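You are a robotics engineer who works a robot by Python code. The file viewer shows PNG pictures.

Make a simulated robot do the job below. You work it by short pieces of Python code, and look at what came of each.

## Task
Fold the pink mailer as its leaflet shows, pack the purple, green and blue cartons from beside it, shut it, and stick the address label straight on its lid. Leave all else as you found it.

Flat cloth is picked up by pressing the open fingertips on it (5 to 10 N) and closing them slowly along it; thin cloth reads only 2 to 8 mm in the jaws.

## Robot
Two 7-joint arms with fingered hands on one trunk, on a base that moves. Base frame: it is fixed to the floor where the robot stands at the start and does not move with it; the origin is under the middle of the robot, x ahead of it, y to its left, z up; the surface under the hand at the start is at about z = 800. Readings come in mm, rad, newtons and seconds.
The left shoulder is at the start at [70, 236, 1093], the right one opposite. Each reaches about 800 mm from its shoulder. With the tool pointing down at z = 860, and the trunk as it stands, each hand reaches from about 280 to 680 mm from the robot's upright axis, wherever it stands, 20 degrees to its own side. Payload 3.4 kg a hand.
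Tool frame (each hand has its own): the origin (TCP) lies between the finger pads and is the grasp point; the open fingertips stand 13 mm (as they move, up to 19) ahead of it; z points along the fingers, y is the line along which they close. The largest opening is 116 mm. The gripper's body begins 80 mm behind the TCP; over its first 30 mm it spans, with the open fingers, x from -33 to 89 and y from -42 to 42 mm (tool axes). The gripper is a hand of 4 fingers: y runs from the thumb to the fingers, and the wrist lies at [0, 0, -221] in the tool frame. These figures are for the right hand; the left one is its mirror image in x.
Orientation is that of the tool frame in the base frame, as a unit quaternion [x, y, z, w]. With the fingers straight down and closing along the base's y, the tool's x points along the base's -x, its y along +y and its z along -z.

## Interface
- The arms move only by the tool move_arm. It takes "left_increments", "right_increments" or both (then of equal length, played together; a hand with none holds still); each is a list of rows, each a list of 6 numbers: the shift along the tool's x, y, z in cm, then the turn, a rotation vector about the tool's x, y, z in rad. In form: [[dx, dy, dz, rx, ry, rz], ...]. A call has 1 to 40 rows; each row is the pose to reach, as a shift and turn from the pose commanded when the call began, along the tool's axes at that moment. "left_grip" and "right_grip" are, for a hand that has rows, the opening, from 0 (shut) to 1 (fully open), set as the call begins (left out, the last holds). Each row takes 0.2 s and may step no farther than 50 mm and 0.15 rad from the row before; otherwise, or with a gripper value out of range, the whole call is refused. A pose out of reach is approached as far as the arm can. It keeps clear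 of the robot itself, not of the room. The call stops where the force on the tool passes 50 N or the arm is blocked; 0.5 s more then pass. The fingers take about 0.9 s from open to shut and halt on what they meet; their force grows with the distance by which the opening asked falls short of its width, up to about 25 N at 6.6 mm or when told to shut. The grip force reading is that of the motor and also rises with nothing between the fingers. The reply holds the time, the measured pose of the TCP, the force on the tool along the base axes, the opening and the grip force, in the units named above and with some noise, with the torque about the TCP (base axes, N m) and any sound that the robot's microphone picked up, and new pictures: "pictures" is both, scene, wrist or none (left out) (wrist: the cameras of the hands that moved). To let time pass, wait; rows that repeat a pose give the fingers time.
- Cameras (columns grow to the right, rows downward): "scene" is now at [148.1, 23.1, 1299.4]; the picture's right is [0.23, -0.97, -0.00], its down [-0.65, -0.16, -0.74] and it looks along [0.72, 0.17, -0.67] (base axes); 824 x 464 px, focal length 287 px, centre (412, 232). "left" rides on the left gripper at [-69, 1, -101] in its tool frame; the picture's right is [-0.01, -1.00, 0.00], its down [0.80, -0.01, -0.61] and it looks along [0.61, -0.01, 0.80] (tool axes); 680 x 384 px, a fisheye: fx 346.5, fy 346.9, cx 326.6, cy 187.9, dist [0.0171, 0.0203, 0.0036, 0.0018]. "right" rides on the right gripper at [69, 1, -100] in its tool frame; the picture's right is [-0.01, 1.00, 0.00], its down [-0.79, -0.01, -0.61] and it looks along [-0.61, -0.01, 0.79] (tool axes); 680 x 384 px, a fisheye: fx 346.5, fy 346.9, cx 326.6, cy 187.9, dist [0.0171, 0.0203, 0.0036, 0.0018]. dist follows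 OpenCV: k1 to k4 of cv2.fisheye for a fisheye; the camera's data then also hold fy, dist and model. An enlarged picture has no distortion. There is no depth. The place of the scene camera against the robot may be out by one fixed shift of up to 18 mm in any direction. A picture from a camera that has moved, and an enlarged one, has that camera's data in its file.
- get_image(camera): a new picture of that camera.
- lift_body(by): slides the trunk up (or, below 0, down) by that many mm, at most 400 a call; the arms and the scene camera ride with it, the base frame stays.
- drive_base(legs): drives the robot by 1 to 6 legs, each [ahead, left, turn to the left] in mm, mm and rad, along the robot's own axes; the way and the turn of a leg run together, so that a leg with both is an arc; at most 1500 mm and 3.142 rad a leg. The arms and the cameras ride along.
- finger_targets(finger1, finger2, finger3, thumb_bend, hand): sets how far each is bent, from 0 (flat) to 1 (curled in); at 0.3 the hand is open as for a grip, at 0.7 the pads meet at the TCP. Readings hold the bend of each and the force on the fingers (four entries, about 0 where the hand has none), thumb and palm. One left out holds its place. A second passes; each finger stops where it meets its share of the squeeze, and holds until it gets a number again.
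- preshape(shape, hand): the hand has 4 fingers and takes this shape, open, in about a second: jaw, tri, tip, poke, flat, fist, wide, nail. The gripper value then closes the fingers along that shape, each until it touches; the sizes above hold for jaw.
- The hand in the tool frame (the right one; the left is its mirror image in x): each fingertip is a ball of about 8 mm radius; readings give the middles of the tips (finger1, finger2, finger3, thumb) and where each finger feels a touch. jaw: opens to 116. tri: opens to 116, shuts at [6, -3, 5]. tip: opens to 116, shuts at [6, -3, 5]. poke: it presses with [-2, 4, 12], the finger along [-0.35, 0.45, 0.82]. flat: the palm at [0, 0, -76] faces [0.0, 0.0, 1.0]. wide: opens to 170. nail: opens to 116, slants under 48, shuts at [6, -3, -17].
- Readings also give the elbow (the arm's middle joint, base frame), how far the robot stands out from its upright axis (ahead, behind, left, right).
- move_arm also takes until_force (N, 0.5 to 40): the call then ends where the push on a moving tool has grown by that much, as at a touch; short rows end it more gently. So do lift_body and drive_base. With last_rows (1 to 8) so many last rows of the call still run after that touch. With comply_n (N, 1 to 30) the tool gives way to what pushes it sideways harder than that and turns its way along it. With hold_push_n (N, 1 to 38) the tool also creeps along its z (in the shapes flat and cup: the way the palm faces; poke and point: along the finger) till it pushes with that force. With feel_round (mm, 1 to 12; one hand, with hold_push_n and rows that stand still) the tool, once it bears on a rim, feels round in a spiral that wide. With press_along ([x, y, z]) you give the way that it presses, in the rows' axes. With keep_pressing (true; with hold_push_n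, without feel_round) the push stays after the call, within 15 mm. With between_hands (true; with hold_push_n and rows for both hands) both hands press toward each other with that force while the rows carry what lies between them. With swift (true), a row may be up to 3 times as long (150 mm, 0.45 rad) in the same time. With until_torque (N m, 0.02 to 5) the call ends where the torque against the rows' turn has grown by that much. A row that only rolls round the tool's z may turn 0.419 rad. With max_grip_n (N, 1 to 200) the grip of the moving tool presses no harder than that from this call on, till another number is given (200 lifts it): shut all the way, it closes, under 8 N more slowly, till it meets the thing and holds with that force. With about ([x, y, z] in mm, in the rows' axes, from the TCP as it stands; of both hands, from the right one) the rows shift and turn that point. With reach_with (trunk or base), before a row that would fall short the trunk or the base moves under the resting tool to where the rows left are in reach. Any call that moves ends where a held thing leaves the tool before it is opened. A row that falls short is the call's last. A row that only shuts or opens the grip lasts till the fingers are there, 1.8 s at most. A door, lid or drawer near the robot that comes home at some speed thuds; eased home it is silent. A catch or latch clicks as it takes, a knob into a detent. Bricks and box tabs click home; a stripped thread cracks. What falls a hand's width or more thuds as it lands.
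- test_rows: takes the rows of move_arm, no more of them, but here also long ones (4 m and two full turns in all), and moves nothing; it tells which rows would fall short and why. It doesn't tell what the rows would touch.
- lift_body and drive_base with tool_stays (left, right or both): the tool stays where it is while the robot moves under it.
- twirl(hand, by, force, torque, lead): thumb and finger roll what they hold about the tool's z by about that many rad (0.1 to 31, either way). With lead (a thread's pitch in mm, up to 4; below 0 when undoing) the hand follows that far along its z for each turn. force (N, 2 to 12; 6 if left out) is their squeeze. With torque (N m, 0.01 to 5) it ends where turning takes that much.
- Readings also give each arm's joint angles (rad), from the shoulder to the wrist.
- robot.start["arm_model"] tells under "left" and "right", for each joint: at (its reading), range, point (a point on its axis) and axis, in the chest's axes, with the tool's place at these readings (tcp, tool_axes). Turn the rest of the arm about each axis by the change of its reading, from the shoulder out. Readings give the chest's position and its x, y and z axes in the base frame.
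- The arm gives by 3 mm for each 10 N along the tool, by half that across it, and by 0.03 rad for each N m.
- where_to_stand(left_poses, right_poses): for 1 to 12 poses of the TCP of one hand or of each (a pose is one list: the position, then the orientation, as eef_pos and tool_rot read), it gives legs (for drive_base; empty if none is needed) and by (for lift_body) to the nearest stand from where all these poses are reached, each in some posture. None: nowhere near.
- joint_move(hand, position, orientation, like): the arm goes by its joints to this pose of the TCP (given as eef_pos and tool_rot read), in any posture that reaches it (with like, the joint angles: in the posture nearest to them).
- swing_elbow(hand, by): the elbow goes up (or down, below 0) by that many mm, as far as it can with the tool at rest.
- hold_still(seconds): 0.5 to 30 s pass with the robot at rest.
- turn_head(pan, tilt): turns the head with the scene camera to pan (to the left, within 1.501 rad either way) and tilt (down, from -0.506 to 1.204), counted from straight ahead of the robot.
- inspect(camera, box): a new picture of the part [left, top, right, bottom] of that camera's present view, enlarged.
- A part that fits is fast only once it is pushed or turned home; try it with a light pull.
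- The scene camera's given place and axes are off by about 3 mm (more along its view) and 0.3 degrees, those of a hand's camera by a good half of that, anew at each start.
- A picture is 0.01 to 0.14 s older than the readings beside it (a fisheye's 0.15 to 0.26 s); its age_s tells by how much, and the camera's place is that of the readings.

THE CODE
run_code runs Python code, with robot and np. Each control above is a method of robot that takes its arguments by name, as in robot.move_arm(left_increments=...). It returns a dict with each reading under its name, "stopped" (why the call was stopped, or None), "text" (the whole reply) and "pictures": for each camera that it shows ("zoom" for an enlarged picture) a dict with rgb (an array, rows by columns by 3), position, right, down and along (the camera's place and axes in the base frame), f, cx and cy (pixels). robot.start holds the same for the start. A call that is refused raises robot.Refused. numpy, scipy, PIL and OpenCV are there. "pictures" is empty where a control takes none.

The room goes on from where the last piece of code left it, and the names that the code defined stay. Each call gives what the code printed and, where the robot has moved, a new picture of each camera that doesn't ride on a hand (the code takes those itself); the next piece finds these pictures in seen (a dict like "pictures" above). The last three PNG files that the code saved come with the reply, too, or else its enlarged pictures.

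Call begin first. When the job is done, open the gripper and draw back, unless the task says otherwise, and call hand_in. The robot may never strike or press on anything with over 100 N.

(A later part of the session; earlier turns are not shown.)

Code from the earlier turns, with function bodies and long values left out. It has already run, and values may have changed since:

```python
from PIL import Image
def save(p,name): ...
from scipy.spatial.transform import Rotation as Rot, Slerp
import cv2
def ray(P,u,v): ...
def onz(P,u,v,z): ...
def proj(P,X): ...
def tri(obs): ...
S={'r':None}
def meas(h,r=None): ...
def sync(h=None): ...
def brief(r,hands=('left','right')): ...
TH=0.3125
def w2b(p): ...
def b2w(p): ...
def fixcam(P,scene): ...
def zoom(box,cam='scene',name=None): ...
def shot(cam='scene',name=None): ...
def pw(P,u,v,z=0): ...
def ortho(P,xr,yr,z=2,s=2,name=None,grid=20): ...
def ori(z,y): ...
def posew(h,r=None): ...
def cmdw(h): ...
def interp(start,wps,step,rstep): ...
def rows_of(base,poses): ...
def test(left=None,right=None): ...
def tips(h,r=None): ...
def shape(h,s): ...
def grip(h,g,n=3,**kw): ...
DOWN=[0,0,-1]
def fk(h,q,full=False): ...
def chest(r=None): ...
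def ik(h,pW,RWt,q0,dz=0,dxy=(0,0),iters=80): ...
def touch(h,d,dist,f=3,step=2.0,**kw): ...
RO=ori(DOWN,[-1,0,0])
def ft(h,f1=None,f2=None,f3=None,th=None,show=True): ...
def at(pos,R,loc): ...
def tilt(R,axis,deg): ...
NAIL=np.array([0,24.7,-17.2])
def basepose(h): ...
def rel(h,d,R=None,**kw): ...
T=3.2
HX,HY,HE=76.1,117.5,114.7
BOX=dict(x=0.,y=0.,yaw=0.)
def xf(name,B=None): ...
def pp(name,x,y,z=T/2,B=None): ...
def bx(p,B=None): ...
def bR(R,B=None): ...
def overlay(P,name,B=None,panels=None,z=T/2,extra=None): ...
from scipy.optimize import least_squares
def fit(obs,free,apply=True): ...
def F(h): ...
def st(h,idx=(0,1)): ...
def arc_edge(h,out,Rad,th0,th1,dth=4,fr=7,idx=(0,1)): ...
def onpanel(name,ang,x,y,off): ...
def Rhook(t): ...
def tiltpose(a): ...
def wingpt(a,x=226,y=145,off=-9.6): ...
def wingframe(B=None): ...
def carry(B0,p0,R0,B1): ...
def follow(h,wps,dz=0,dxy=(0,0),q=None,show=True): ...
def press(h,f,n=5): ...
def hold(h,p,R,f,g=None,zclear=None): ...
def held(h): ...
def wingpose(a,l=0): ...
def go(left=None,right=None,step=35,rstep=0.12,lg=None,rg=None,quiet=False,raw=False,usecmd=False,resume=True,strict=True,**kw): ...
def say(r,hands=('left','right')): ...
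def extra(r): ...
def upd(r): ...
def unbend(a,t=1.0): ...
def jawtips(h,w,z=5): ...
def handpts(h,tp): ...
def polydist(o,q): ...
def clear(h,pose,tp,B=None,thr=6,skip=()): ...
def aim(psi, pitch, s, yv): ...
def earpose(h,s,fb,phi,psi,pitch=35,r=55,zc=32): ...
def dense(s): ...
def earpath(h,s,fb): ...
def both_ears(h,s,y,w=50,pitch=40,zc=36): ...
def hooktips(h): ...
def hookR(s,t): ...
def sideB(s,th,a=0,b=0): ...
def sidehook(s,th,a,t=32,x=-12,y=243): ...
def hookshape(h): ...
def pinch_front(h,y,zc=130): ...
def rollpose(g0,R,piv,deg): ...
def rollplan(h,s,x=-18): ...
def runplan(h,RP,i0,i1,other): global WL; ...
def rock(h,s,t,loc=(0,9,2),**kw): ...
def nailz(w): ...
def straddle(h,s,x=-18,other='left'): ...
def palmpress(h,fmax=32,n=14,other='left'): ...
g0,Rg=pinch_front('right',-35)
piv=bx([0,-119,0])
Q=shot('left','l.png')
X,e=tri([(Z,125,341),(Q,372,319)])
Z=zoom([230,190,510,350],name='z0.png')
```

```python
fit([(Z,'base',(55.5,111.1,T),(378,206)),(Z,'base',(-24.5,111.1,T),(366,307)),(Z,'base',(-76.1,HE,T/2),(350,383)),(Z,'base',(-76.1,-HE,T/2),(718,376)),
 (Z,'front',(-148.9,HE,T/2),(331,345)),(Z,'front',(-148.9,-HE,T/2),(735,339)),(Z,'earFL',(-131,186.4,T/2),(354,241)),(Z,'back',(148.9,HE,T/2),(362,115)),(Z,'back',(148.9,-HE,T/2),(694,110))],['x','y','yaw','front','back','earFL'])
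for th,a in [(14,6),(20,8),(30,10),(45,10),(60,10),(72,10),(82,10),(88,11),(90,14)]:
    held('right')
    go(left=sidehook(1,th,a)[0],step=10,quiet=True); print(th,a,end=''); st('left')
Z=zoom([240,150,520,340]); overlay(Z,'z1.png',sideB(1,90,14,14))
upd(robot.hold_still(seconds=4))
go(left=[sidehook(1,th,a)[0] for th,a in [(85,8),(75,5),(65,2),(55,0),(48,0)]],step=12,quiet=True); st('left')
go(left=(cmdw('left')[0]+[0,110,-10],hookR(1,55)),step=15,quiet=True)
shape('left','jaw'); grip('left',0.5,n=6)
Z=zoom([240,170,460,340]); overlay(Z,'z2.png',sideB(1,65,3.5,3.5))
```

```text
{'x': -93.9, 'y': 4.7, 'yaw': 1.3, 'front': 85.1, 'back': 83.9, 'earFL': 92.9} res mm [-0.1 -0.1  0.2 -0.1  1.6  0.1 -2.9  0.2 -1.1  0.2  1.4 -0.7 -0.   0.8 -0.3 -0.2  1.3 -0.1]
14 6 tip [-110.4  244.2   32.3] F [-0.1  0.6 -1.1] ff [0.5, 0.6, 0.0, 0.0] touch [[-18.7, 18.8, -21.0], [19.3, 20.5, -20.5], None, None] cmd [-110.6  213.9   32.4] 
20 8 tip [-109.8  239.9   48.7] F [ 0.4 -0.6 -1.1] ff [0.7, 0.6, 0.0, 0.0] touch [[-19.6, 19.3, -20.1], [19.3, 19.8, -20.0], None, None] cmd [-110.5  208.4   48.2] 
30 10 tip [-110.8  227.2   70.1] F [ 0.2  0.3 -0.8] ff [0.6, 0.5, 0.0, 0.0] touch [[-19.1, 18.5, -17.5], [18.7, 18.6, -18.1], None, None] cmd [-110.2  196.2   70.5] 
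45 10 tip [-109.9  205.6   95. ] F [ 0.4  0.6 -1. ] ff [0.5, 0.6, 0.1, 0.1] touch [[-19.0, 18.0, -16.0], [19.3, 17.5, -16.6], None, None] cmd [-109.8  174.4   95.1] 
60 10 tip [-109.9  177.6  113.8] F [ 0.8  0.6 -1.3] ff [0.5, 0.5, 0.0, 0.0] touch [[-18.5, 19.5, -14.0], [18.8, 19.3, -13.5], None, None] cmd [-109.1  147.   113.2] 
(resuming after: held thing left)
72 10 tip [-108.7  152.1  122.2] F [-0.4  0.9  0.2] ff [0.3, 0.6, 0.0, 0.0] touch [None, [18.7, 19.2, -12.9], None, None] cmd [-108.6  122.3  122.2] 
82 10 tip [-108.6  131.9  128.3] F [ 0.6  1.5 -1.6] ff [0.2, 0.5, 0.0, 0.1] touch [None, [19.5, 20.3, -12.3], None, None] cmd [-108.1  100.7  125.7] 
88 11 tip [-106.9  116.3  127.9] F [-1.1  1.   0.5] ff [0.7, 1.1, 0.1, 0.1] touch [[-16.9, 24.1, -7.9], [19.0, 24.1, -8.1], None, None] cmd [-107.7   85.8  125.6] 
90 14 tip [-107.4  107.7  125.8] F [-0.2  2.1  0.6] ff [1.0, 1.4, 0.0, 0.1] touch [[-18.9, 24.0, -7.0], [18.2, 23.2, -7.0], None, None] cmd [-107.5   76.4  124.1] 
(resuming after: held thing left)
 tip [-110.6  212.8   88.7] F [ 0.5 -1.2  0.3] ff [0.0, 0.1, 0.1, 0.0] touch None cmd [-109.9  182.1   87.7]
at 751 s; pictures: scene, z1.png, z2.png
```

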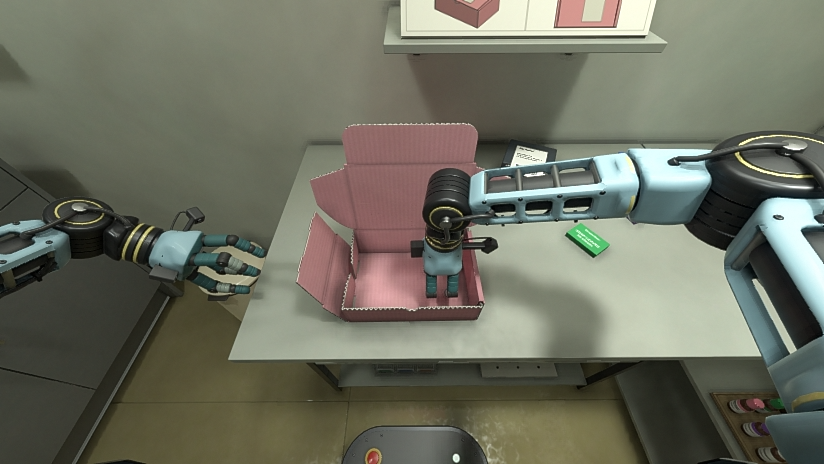

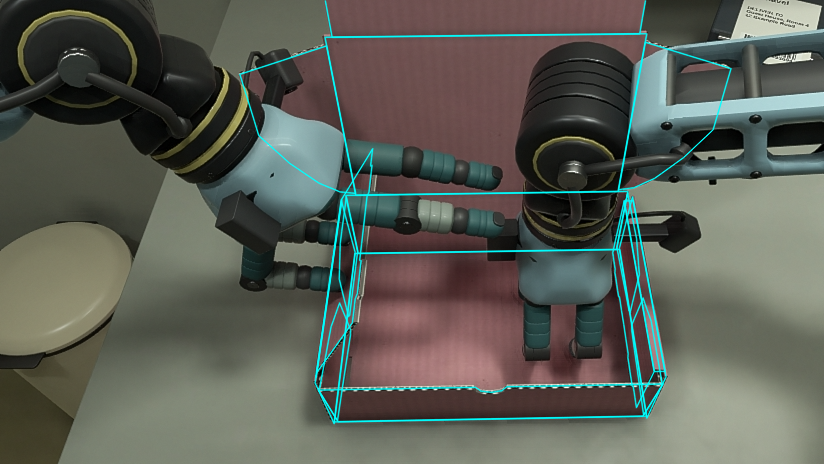

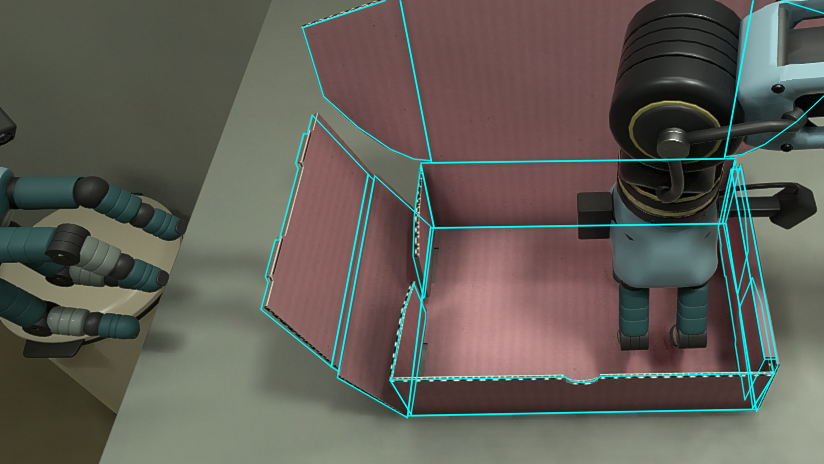

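```python
BOX.update(sideL=65,spineL=3.5,innerL=3.5)
RP=rollplan('left',1); t=test(left=[p[0] for p in RP]); assert 'every row' in t['text']
WL=58
go(left=RP[0][0],step=15,quiet=True)
runplan('left',RP,1,14,'right')
Z=zoom([310,210,450,340],name='z0.png'); Q=shot('left'); overlay(Q,'l.png',RP[13][2],panels=['sideL','spineL','innerL','base'])
```

```text
every row is in reach
left fingertips at the last pose, as now bent (base frame): [[468.0, 269.0, 831.0], [432.0, 256.0, 830.0], [457.0, 187.0, 832.0], [493.0, 199.0, 832.0]]
(66, 8, 52, 57) w 58.0 F [ 0.5  0.6 -0.5] ff [0.0, 0.1, 0.1, 0.0] None
(76, 16, 48, 57) w 58.0 F [-0.1  0.3  0.5] ff [0.0, 0.1, 0.0, 0.0] [None, None, None, [-13.9, -40.9, 14.2]]
(86, 22, 44, 57) w 57.5 F [ 0.2 -0.1 -0.4] ff [0.0, 0.1, 0.5, 0.1] [None, None, [21.7, -40.5, 13.0], [-14.5, -40.1, 13.8]]
(90, 32, 40, 57) w 57.7 F [0.3 1.9 0.6] ff [0.0, 0.0, 1.5, 0.0] [None, None, [19.9, -40.3, 12.8], None]
(90, 46, 36, 57) w 57.6 F [-0.9  0.6  1.1] ff [0.0, 0.0, 1.3, 0.0] [None, None, [20.7, -40.8, 13.1], [-17.7, -40.2, 13.8]]
(90, 60, 33, 57) w 57.6 F [-0.1  2.1  1.8] ff [0.1, 0.0, 1.2, 0.0] [None, None, [20.1, -39.8, 13.2], [-17.4, -39.9, 12.5]]
(90, 74, 31, 57) w 58.4 F [0.2 1.  1.4] ff [0.0, 0.0, 1.8, 0.0] [None, None, [18.2, -39.7, 12.9], None]
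(90, 88, 28, np.float64(57.5)) w 58.4 F [1.1 2.3 1.1] ff [0.2, 0.4, 1.3, 0.0] [None, [19.0, 31.4, 7.9], [19.3, -34.6, 11.7], [-19.0, -34.1, 10.1]]
(90, 100, 21, np.float64(55.4)) w 58.3 F [0.2 0.9 2.3] ff [0.1, 0.3, 1.0, 0.0] [None, None, [18.6, -34.1, 10.4], [-19.6, -33.7, 10.8]]
(resuming after: held thing left)
(90, 112, 15, np.float64(52.8)) w 52.7 F [ 0.3 -0.6  2.2] ff [0.0, 0.1, 0.6, 0.0] [None, None, [18.8, -30.1, 10.0], [-18.7, -30.9, 9.5]]
(90, 124, 11, np.float64(47.9)) w 38.9 F [-0.5  2.1  3.5] ff [2.0, 2.7, 1.4, 0.1] [[-19.3, 19.9, 5.3], [19.4, 19.8, 4.4], [18.7, -20.2, 7.7], [-18.5, -21.0, 9.8]]
(90, 136, 7, np.float64(41.8)) w 42.1 F [-0.2 -1.1  2.8] ff [0.0, 0.0, 1.3, 0.1] [None, None, [19.3, -22.1, 7.3], [-18.5, -22.9, 8.0]]
(90, 148, 2, np.float64(35.1)) w 32.1 F [0.1 2.3 2.1] ff [2.8, 3.5, 2.2, 0.0] [[-19.5, 14.2, 3.1], [19.0, 13.6, 2.9], [18.7, -14.7, 5.8], [-19.0, -14.7, 5.8]]
at 769 s; pictures: scene, z0.png, l.png
```

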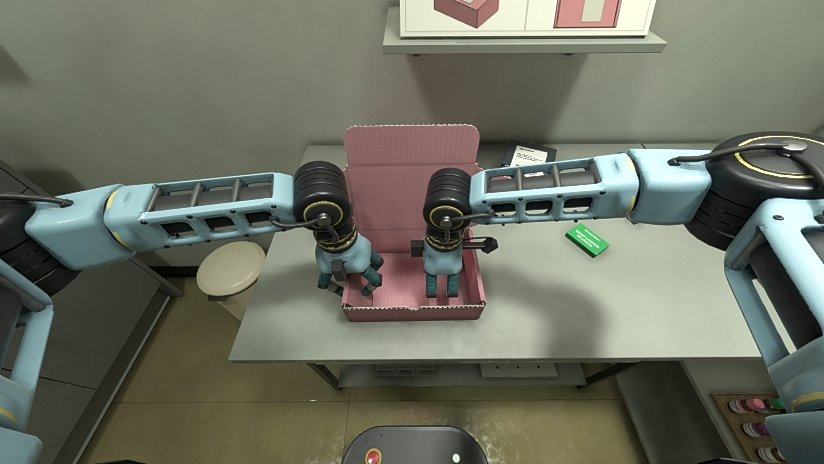

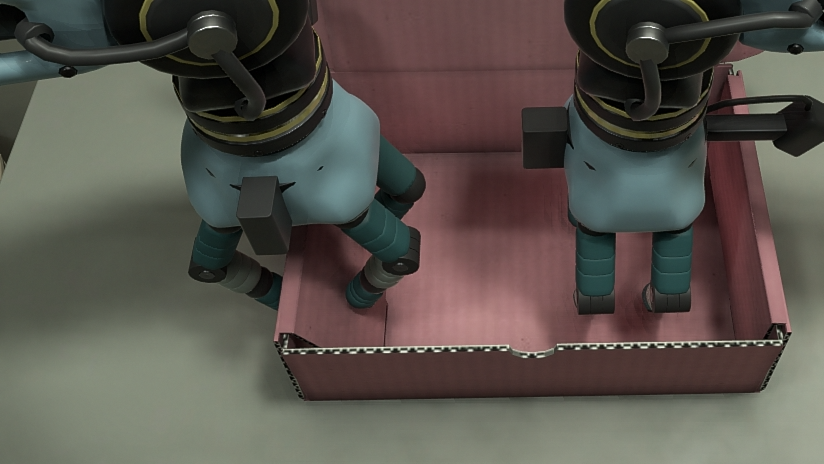

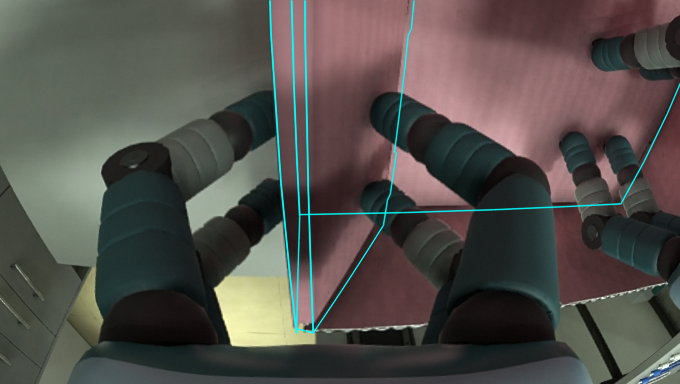

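```python
R=hookR(1,0)
go(left=(bx([-18,103,38]),R),step=3,lg=38/116,quiet=True); r=grip('left',38/116,n=2); say(r,['left'])
go(left=(bx([-18,104,20]),R),step=4)
for w,u in ((28,107),(20,110)):
    r=go(left=(bx([-18,u,20]),R),step=1.5,lg=w/116)
r=go(left=(bx([-18,113,20]),R),lg=0.0,max_grip_n=10,quiet=True); r=grip('left',0.0,n=3); r=grip('left',0.0,n=3); say(r,['left'])
Z=zoom([320,270,380,325],name='z0.png')
upd(robot.hold_still(seconds=15))
sync('left')
go(left=[(bx([-18,108,30]),R)],lg=62/116,step=5,quiet=True,max_grip_n=200)
go(left=[(bx([-18,106,60]),hookR(1,5)),(bx([-18,112,85]),hookR(1,5)),(bx([-18,118,125]),hookR(1,5))],step=6,quiet=True); st('left')
shape('left','nail'); r=grip('left',48/116,n=4); print(r['left_fingertips'],r['left_grip_width'])
Z=zoom([310,235,410,335],name='z1.png'); overlay(Z,'z2.png',sideB(1,85,50,78),panels=['sideL','spineL','innerL','base'])
```

```text
t=771.0 stop=
 left p=[-113.2  107.5   37.8] z=[ 0.  0. -1.] y=[-0.03  1.    0.  ] F=[ 0.  -1.5  1.2] w=37.2 ff=[0.0, 0.0, 1.3, 0.1, 0.4, 0.0] [None, None, [19.2, -17.2, 7.3], [-18.4, -16.2, 7.1]]
t=772.4 stop=
 left p=[-114.4  109.1   20.8] z=[ 0.  0. -1.] y=[-0.03  1.    0.  ] F=[ 0.1 -1.7  1.4] w=36.5 ff=[0.1, 0.0, 1.1, 0.0, 0.6, 0.0] [None, None, [18.6, -15.6, 6.0], [-19.5, -17.2, 4.8]]
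  SOUND: heard: click, click
t=773.5 stop=
 left p=[-114.9  113.8   19. ] z=[-0.  0. -1.] y=[-0.03  1.    0.  ] F=[ 0.   4.6 -0.7] w=24.5 ff=[2.5, 2.4, 0.4, 0.0, 0.0, 0.1] [[-19.5, 7.1, 1.6], [18.7, 7.9, 2.2], [19.5, -3.3, -0.1], None]
  >> heard: click, click
t=776.2 stop=
 left p=[-114.1  114.5   19.9] z=[-0.  0. -1.] y=[-0.02  1.    0.  ] F=[-0.4  0.4  0.3] w=18.6 ff=[0.1, 0.0, 0.0, 0.0, 0.1, 0.0] 
t=779.0 stop=
 left p=[-114.7  117.5   18.5] z=[-0.  0. -1.] y=[-0.02  1.    0.  ] F=[ 0.3 -1.3  0. ] w=4.9 ff=[9.0, 9.9, 9.8, 0.1, 10.5, 0.0] [[-19.1, 3.0, 4.9], [18.4, 3.9, 5.3], [19.5, -6.2, 4.8], [-19.1, -5.5, 4.8]]
 tip [-116.2  162.   116.4] F [-1.3  0.3 -0.4] ff [0.1, 0.0, 0.0, 0.1] touch None cmd [-114.6  122.3  125. ] 
[[-18.9, 28.1, -13.9], [19.2, 28.3, -13.4], [18.6, -27.9, -14.3], [-17.7, -27.7, -14.7]] 47.1
at 802 s; pictures: scene, z0.png, z1.png, z2.png
```

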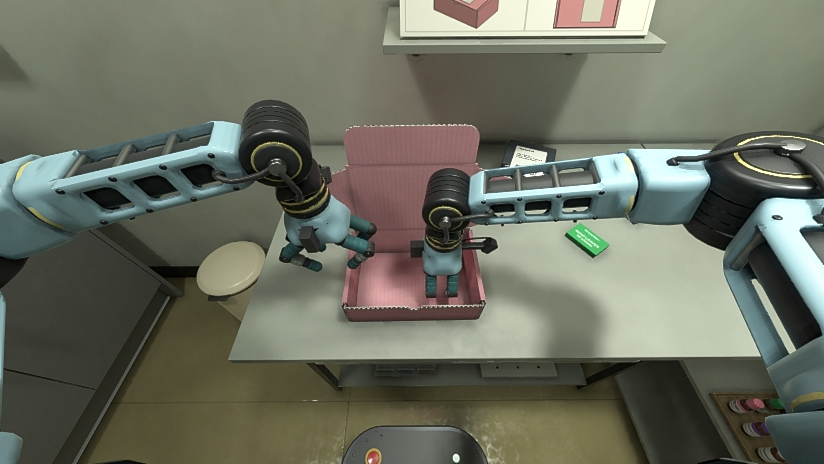

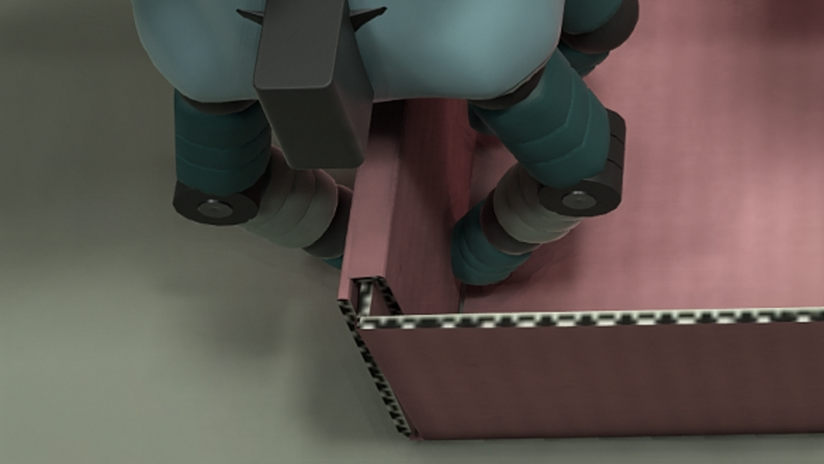

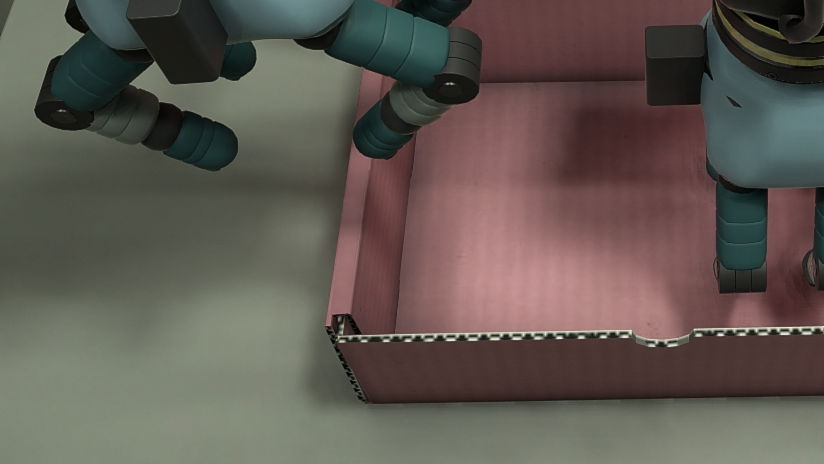

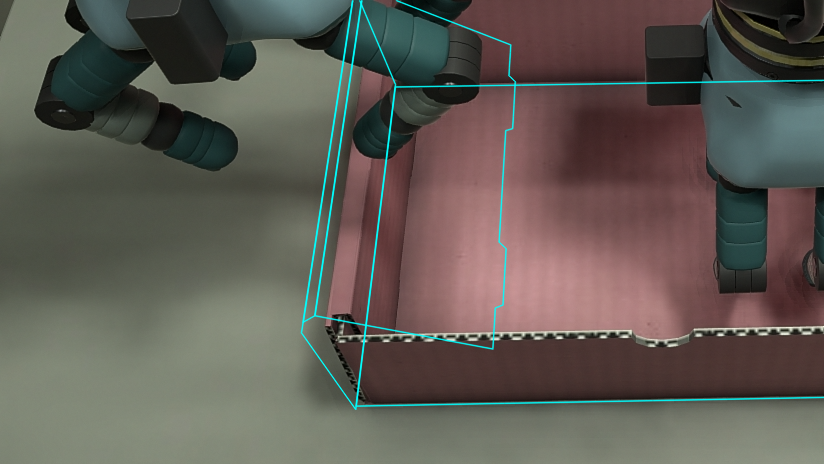

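```python
BOX.update(sideL=90,spineL=90,innerL=90,earFL=90,earBL=90)
sync('right'); rel('right',[0,0,115],quiet=True,step=20)
go(left=([-130,290,150],RO),right=([-170,-280,150],RO),quiet=True)
shape('left','jaw'); grip('right',1.0,n=4)
r=upd(robot.turn_head(pan=-0.35,tilt=0.8))
P=shot()
c=proj(P,w2b([[170,-450,10]]))[0]; print(c)
Zc=zoom([c[0]-95,c[1]-60,c[0]+95,c[1]+60],name='z0.png')
ortho(Zc,(-20,340),(-620,-280),z=20,s=2.5,name='o.png');
```

```text
[485.5 195.7]
at 812 s; pictures: scene, z0.png, o.png
```

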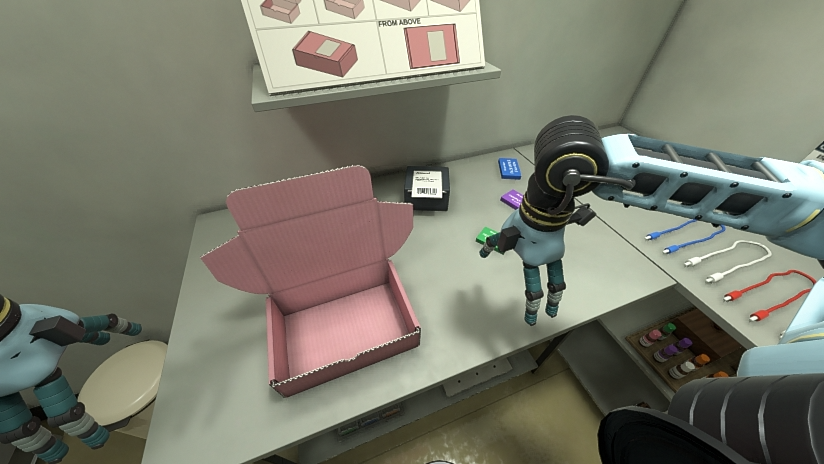

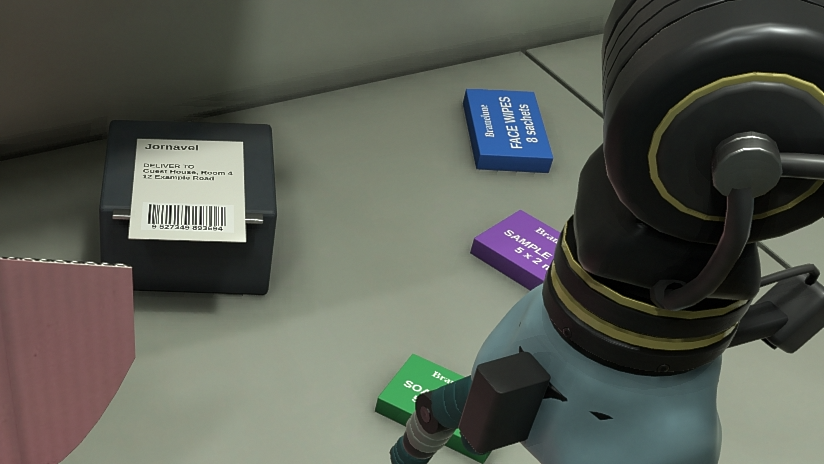

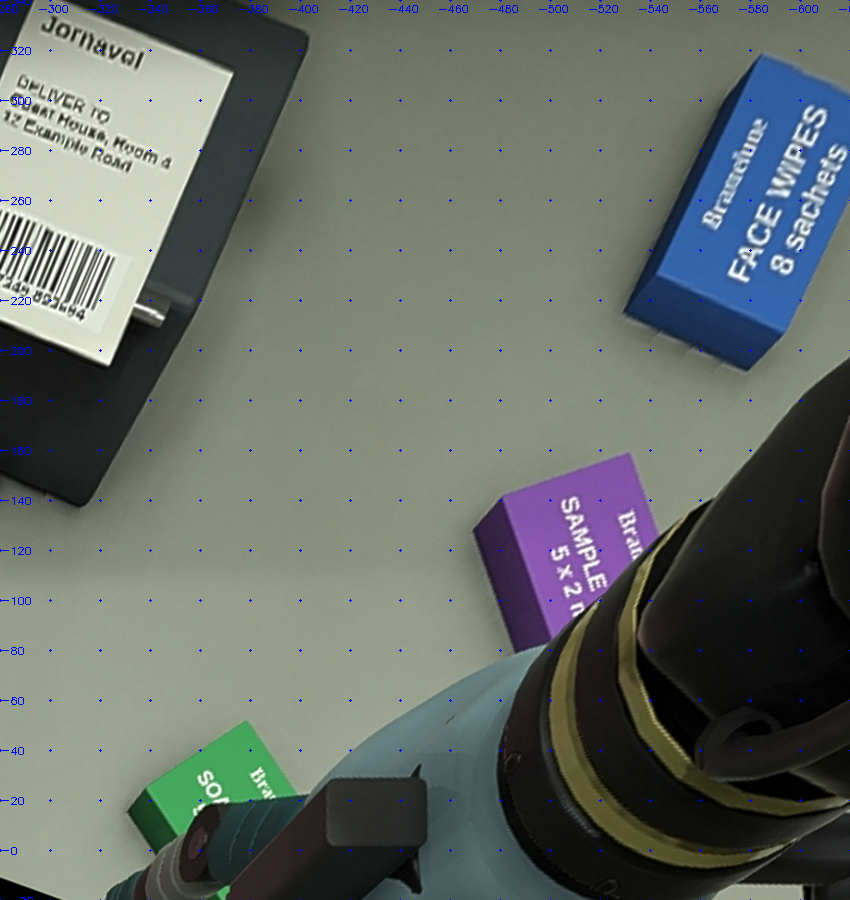

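```python
go(right=([-200,-120,190],RO),quiet=True)
P=shot()
ZC={}
for n,c in (('green',(0,-385,10)),('purple',(105,-520,10)),('blue',(260,-580,10))):
    u,v=proj(P,w2b([c]))[0]; ZC[n]=zoom([u-45,v-25,u+45,v+25],name='z_%s.png'%n)
```

```text
at 814 s; pictures: scene, z_green.png, z_purple.png, z_blue.png
```

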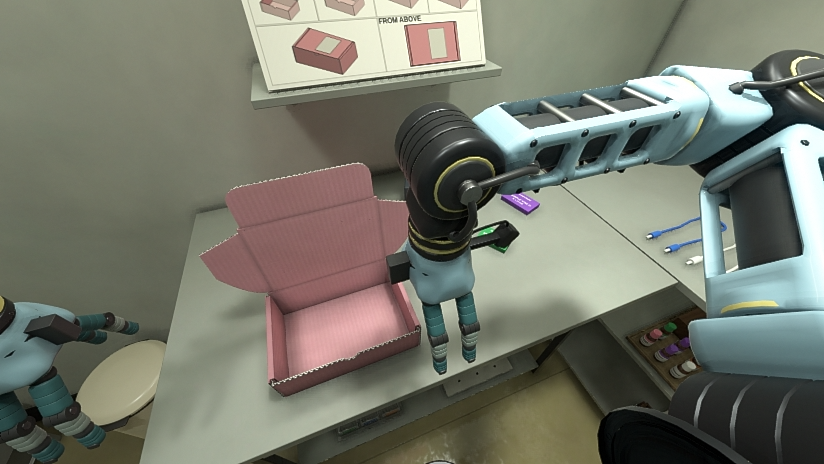

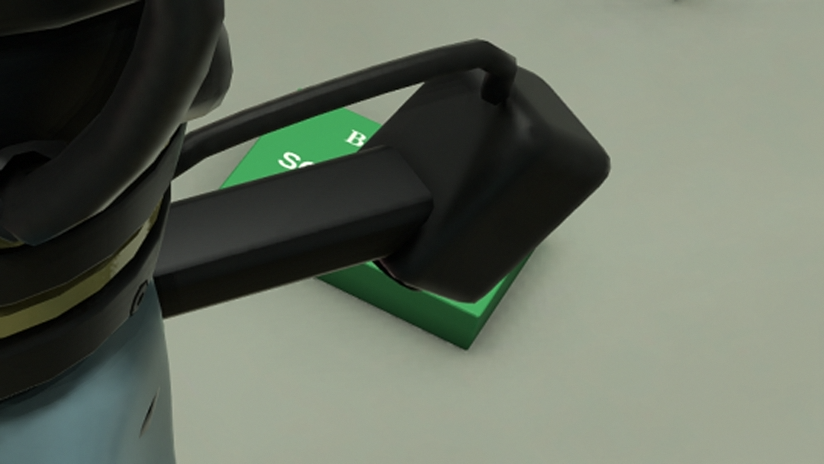

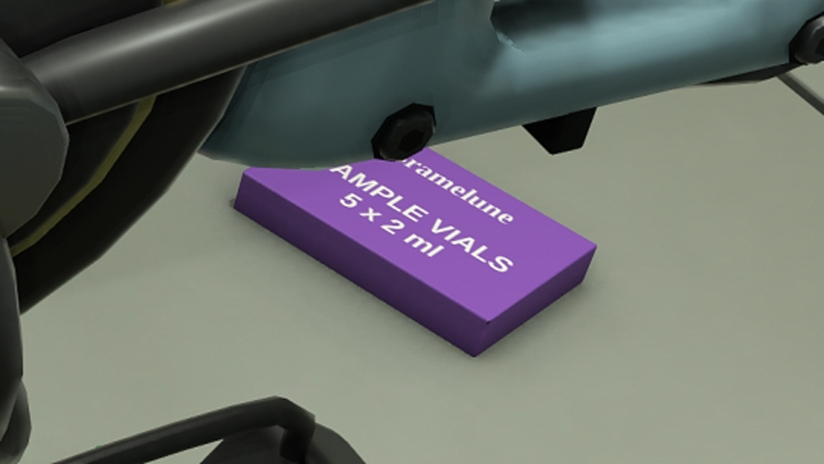

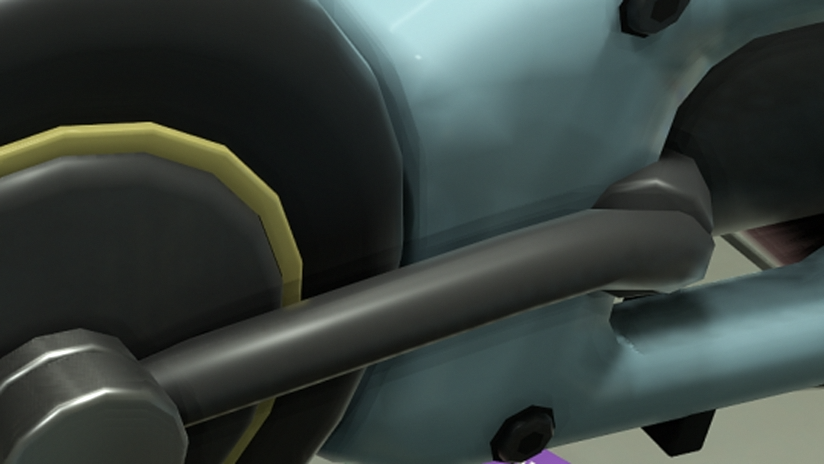

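```python
go(right=([-260,-400,150],RO),quiet=True)
P=shot()
for n,c in (('green',(0,-385,10)),('purple',(105,-520,10)),('blue',(260,-580,10))):
    u,v=proj(P,w2b([c]))[0]; ZC[n]=zoom([u-45,v-25,u+45,v+25],name='z_%s.png'%n)
```

```text
t=814.7 stop=
 right p=[-213.1 -194.5  175.7] z=[ 0. -0. -1.] y=[-1.  0.  0.] F=[ 0.6 -0.3 -0.7] w=115.8 ff=[0.0, 0.1, 0.0, 0.1, 0.0, 0.1] 
  >> right hand out of reach, approached as far as the arm can: row 3 (row 3: joint 4 at its end (1 is at the shoulder); short by 21.0 mm and 0.0 rad)
Traceback (most recent call last):
  File "code96", line 2, in <module>
    go(right=([-260,-400,150],RO),quiet=True)
    ~~^^^^^^^^^^^^^^^^^^^^^^^^^^^^^^^^^^^^^^^
  File "code53", line 33, in go
    if strict: raise RuntimeError('out of reach')
               ^^^^^^^^^^^^^^^^^^^^^^^^^^^^^^^^^^
RuntimeError: out of reach
at 815 s; pictures: scene
```

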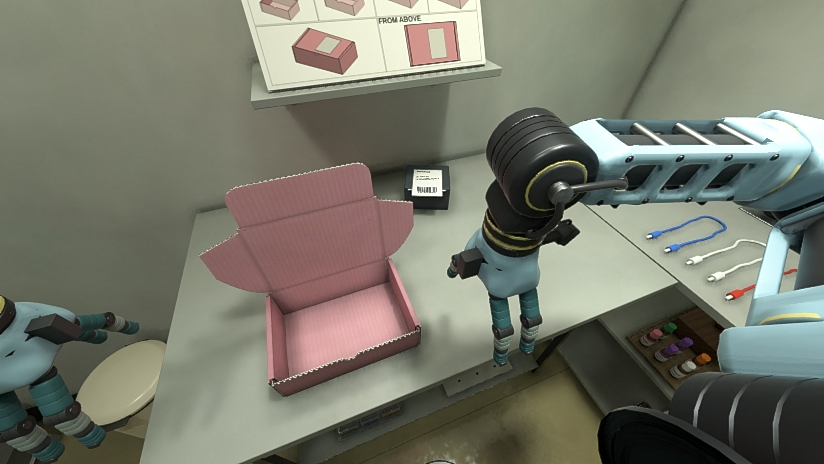

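```python
go(right=[([-170,-260,170],RO),([-170,-400,150],RO),([-210,-500,150],RO)],quiet=True)
P=shot()
for n,c in (('green',(0,-385,10)),('purple',(105,-520,10)),('blue',(260,-580,10))):
    u,v=proj(P,w2b([c]))[0]; ZC[n]=zoom([u-45,v-25,u+45,v+25],name='z_%s.png'%n)
```

```text
at 818 s; pictures: scene, z_green.png, z_purple.png, z_blue.png
```

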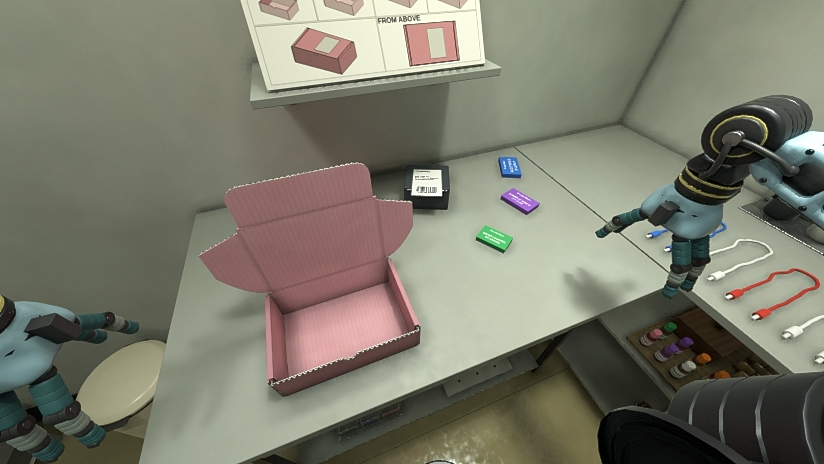

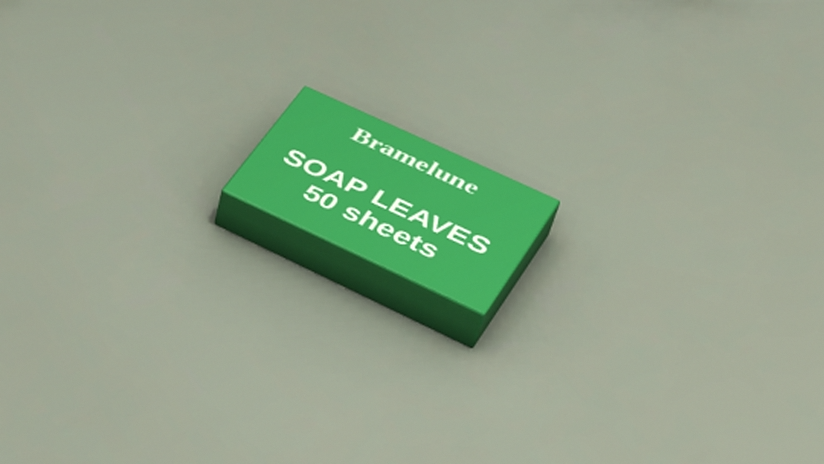

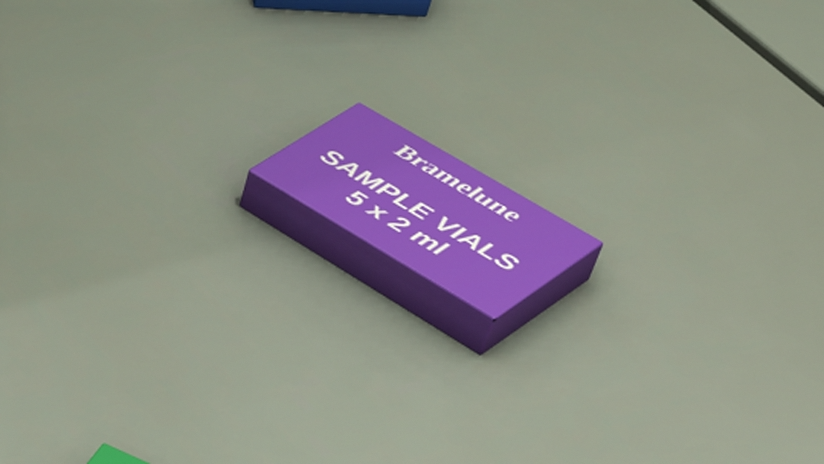

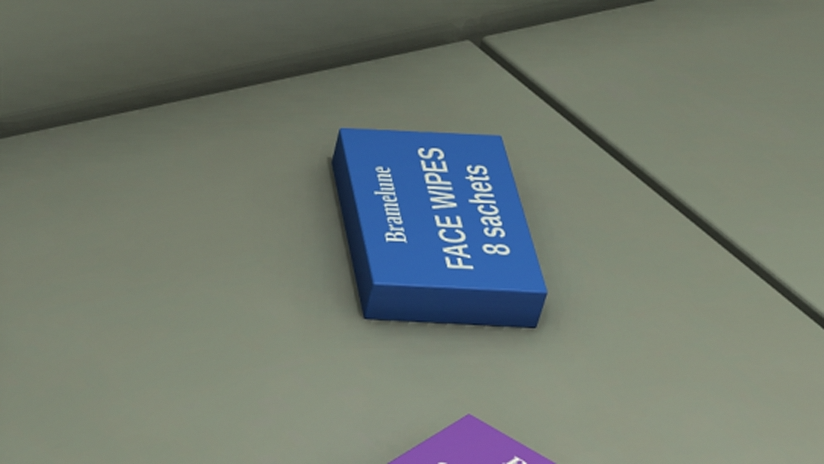

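```python
def fitcarton(P,top,bot,init):
    # top: 4 corners in order (long edge from 0 to 1), bot: dict index->pixel
    def corners(v):
        x,y,a,L,Wd,H=v; e=np.array([np.cos(a),np.sin(a),0]); f=np.array([-np.sin(a),np.cos(a),0]); c=np.array([x,y,0])
        return [c+sa*L/2*e+sb*Wd/2*f for sa,sb in((1,1),(-1,1),(-1,-1),(1,-1))],H
    def res(v):
        C,H=corners(v)
        return np.concatenate([proj(P,w2b(C[i]+[0,0,H]))[0]-top[i] for i in range(4)]+[proj(P,w2b(C[i]))[0]-uv for i,uv in bot.items()])
    s=least_squares(res,init); v=s.x
    print('x %.1f y %.1f yaw %.1f L %.1f W %.1f H %.1f'%(v[0],v[1],np.degrees(v[2]),v[3],v[4],v[5]),'res',np.abs(s.fun).max()); return v
CART={}
CART['green']=fitcarton(ZC['green'],[(222,191),(485,316),(561,203),(305,86)],{0:(215,222),1:(472,348)},[0,-385,0.5,90,50,20])
CART['purple']=fitcarton(ZC['purple'],[(249,171),(495,320),(603,243),(359,102)],{0:(240,204),1:(481,354)},[100,-520,0.3,90,50,20])
CART['blue']=fitcarton(ZC['blue'],[(340,128),(372,285),(547,293),(501,136)],{0:(332,160),1:(364,319),2:(536,327)},[260,-580,-0.4,90,50,20])
Z=zoom([250,250,440,400],name='z0.png'); overlay(Z,'z1.png')
```

```text
x 13.0 y -383.7 yaw 33.7 L 74.4 W 49.3 H 12.5 res 1.0094337456068274
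x 114.3 y -526.9 yaw 19.2 L 89.0 W 54.6 H 13.3 res 0.5165534044953688
x 269.8 y -595.8 yaw -25.6 L 99.4 W 57.4 H 13.5 res 1.1372313412723543
at 818 s; pictures: z0.png, z1.png
```

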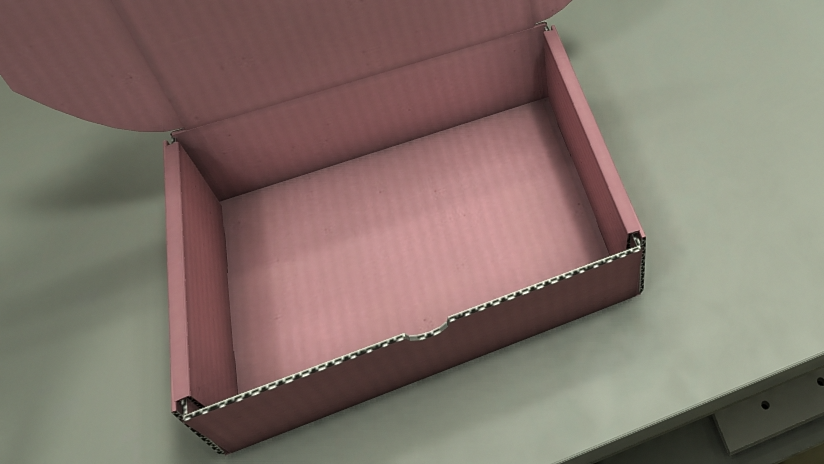

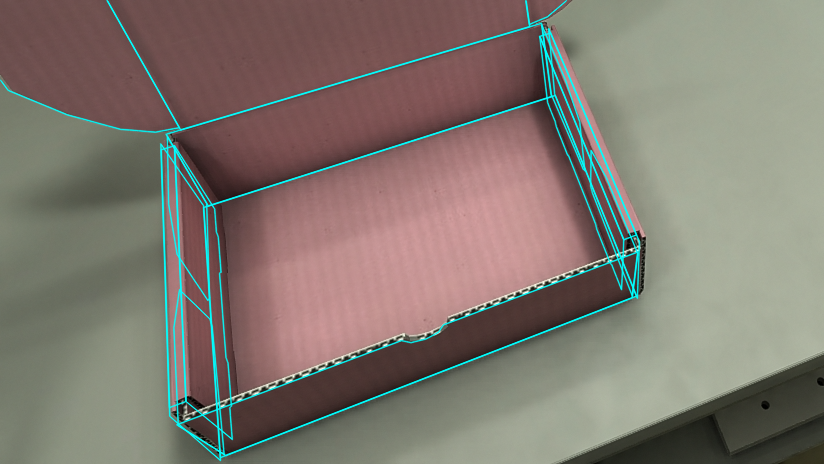

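```python
go(left=([-235,400,190],RO),lg=0.1,quiet=True)
go(right=([-170,-430,170],RO),quiet=True)
def robotw(): 
    x,y,h=S['r']['robot x, y, heading']; return b2w([x,y,800])[:2],np.degrees(h-TH)
def driveto(X,Y,hd=0):
    p,h=robotw(); d=Rot.from_euler('z',-h,degrees=True).apply([X-p[0],Y-p[1],0])
    legs=[[float(d[0]),float(d[1]),0.0]]
    if abs(hd-h)>1: legs.append([0,0,float(np.radians(hd-h))])
    r=upd(robot.drive_base(legs=legs)); sync(); print('robot',robotw(),r['stopped']); extra(r); return r
print(robotw())
driveto(-460,-170)
def cartR(n,flip=False):
    a=CART[n][2]; f=np.array([-np.sin(a),np.cos(a),0]); return ori(DOWN,-f if flip else f)
v=CART['purple']
for fl in (False,True):
    test(right=[([v[0]-80,v[1],130],ori(DOWN,[-1,0.3 if not fl else -0.3,0])),([v[0],v[1],100],cartR('purple',fl)),([v[0],v[1],15],cartR('purple',fl)),([v[0],v[1],130],cartR('purple',fl)),([-100,-250,130],RO),(bx([8,41,130]),bR(RO)),(bx([8,41,18]),bR(RO))])
```

```text
(array([-501. ,   -4.6]), np.float64(0.2578310078088707))
robot (array([-461.9, -169. ]), np.float64(-0.14323944878270595)) None
right hand would fall short: row 6, 7 (row 6: joint 2 at its end (1 is at the shoulder); short by 18.0 mm and 0.0 rad; no clear posture reaches the last pose from here; it does with the base 71.0 mm ahead and 71.0 to the left; it does with the tool turned by [0.244, 0.087, 0.0] rad about the base axes; with reach_with the robot looks for a place from which the rows are in reach)
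right fingertips at the last pose, as now bent (base frame): [[455.0, 133.0, 812.0], [442.0, 169.0, 812.0], [567.0, 212.0, 813.0], [579.0, 178.0, 813.0]]
right hand would fall short: row 6, 7 (row 6: joint 2 at its end (1 is at the shoulder); short by 19.0 mm and 0.0 rad; no clear posture reaches the last pose from here; it does with the base 71.0 mm ahead and 71.0 to the left; it does with the tool turned by [0.244, 0.087, 0.0] rad about the base axes; with reach_with the robot looks for a place from which the rows are in reach)
right fingertips at the last pose, as now bent (base frame): [[455.0, 133.0, 812.0], [442.0, 169.0, 812.0], [567.0, 212.0, 813.0], [579.0, 178.0, 813.0]]
at 823 s; pictures: scene
```

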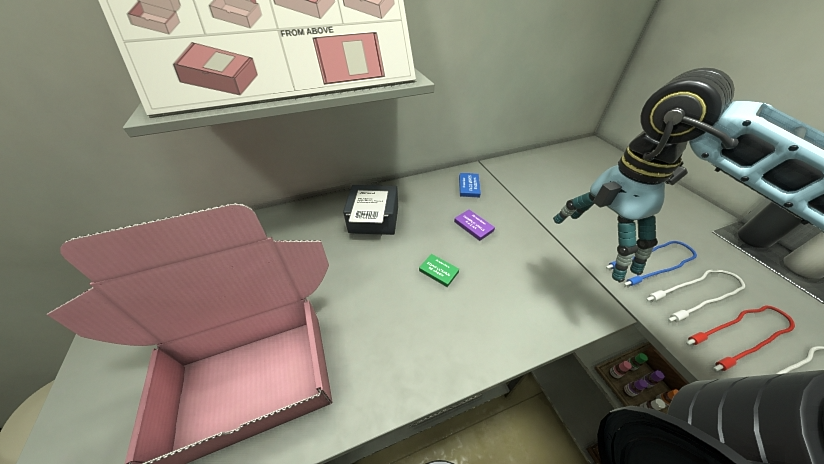

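```python
def cartoverlay(P,n,name):
    x,y,a,L,Wd,H=CART[n]; e=np.array([np.cos(a),np.sin(a),0]); f=np.array([-np.sin(a),np.cos(a),0]); c=np.array([x,y,H])
    C=[c+sa*L/2*e+sb*Wd/2*f for sa,sb in((1,1),(-1,1),(-1,-1),(1,-1),(1,1))]
    o=np.vstack([np.linspace(C[i],C[i+1],8) for i in range(4)])
    im=np.ascontiguousarray(P['rgb']).astype(np.uint8).copy()
    cv2.polylines(im,[np.round(proj(P,w2b(o))*8).astype(np.int32)],False,(255,255,0),1,cv2.LINE_AA,3); Image.fromarray(im).save(name)
v=CART['purple']
go(right=[([v[0]-120,v[1],120],ori(DOWN,[-1,0.8,0])),([v[0],v[1],70],cartR('purple'))],rg=85/116)
upd(robot.hold_still(seconds=0.5))
Q=shot('right'); cartoverlay(Q,'purple','r.png')
```

```text
t=826.5 stop=
 right p=[ 115.1 -526.4   68.5] z=[-0.  0. -1.] y=[-0.33  0.95  0.  ] F=[-0.7 -0.1  0.4] w=85.8 ff=[0.0, 0.1, 0.1, 0.1, 0.1, 0.0]
at 827 s; pictures: scene, r.png
```

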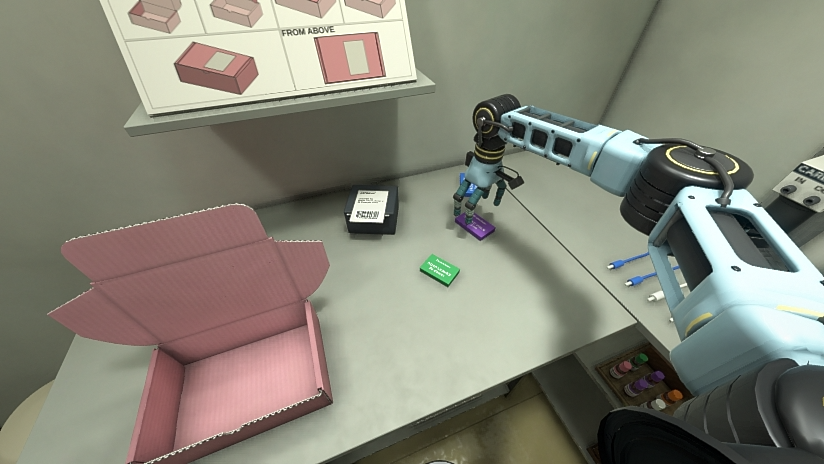

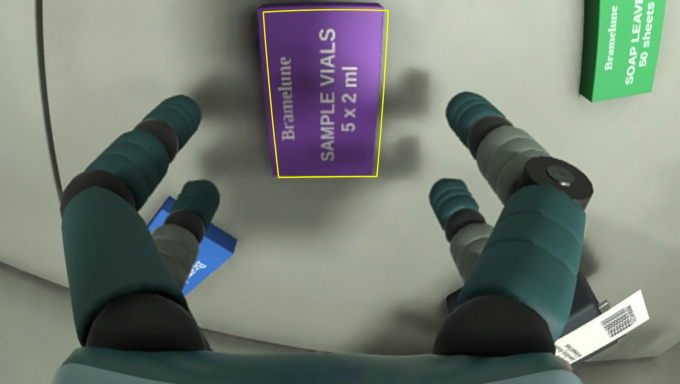

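```python
def pick(n,R,dy=0,dx=0,f=9):
    v=CART[n]; p=np.array([v[0],v[1],0])+R.apply([dx,dy,0]); w=v[4]+16
    go(right=(p+[0,0,40],R),step=15,quiet=True,rg=(v[4]+24)/116)
    go(right=(p+[0,0,22],R),step=8,quiet=True)
    r=go(right=(p+[0,0,8],R),step=1.2,until_force=2.5,quiet=True); say(r,['right'])
    rel('right',[0,0,1.0],quiet=True)
    r=grip('right',0.0,n=5,max_grip_n=f); r=grip('right',0.0,n=2); say(r,['right'])
    sync('right'); r=rel('right',[0,0,24],step=6,resume=False); r=rel('right',[0,0,95],step=20,resume=False)
    return r
r=pick('purple',cartR('purple'),dy=-1.5)
Q=shot('right','r.png');
```

```text
t=831.9 stop=stopped in row 11 (right hand): the force on the tool changed by as much as was asked; the
 right p=[ 114.7 -527.8   12.6] z=[ 0.  0. -1.] y=[-0.33  0.95  0.  ] F=[-0.3  0.3  0.3] w=78.8 ff=[0.0, 0.0, 0.1, 0.0, 0.1, 0.0] 
t=834.9 stop=
 right p=[ 116.3 -526.9   13.5] z=[-0.  0. -1.] y=[-0.33  0.95  0.  ] F=[-0.6  0.1  0.2] w=49.9 ff=[7.6, 7.4, 7.3, 0.1, 7.8, 0.1] [[18.7, 27.7, 4.9], [-18.8, 26.6, 4.3], [-19.5, -27.7, 5.1], [18.0, -27.5, 4.3]]
t=836.2 stop=
 right p=[ 113.7 -526.6   38.5] z=[ 0.  0. -1.] y=[-0.33  0.95  0.  ] F=[ 0.3  0.6 -0.3] w=49.9 ff=[7.6, 7.5, 7.3, 0.0, 7.9, 0.1] [[19.0, 26.8, 5.5], [-18.7, 27.3, 4.4], [-18.8, -27.8, 4.3], [17.3, -26.9, 4.9]]
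t=837.7 stop=
 right p=[ 115.8 -526.7  131.8] z=[-0.  0. -1.] y=[-0.33  0.95  0.  ] F=[ 1.3 -0.2 -1.1] w=49.9 ff=[7.5, 7.4, 7.2, 0.1, 7.8, 0.0] [[19.1, 26.5, 5.0], [-19.7, 26.9, 4.4], [-18.6, -28.2, 4.1], [18.3, -27.2, 5.8]]
at 838 s; pictures: scene, r.png
```

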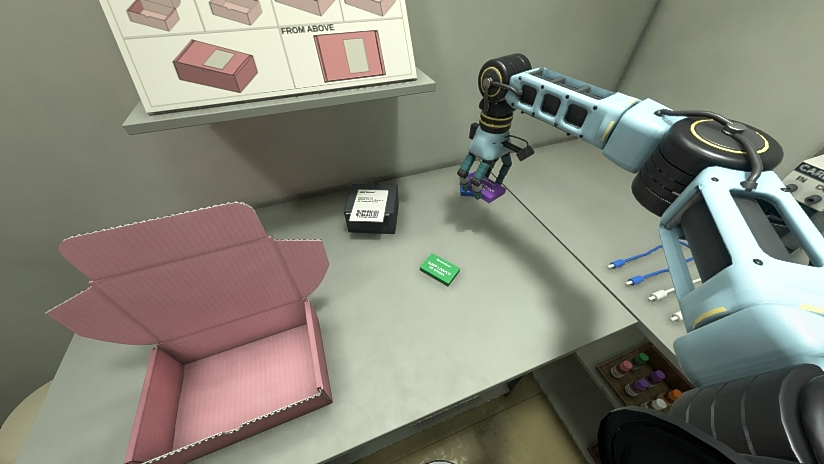

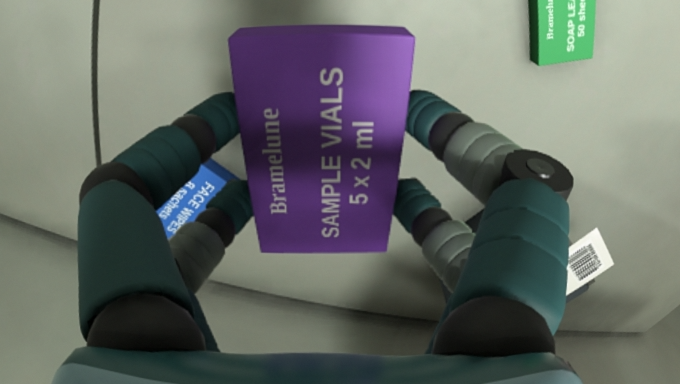

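```python
go(right=[([-20,-450,135],ori(DOWN,[-1,0.6,0])),([-110,-350,135],RO)],quiet=True,resume=False)
driveto(-470,-60)
r=upd(robot.turn_head(pan=0.0,tilt=0.95))
P=shot(); u,v=proj(P,w2b(bx([0,0,40])))[0]
Z=zoom([u-110,v-65,u+110,v+65],name='z0.png'); overlay(Z,'z1.png'); print(S['r']['right_grip_width'])
```

```text
robot (array([-472. ,  -58.6]), np.float64(0.028647889756541187)) None
49.9
at 843 s; pictures: scene, z0.png, z1.png
```

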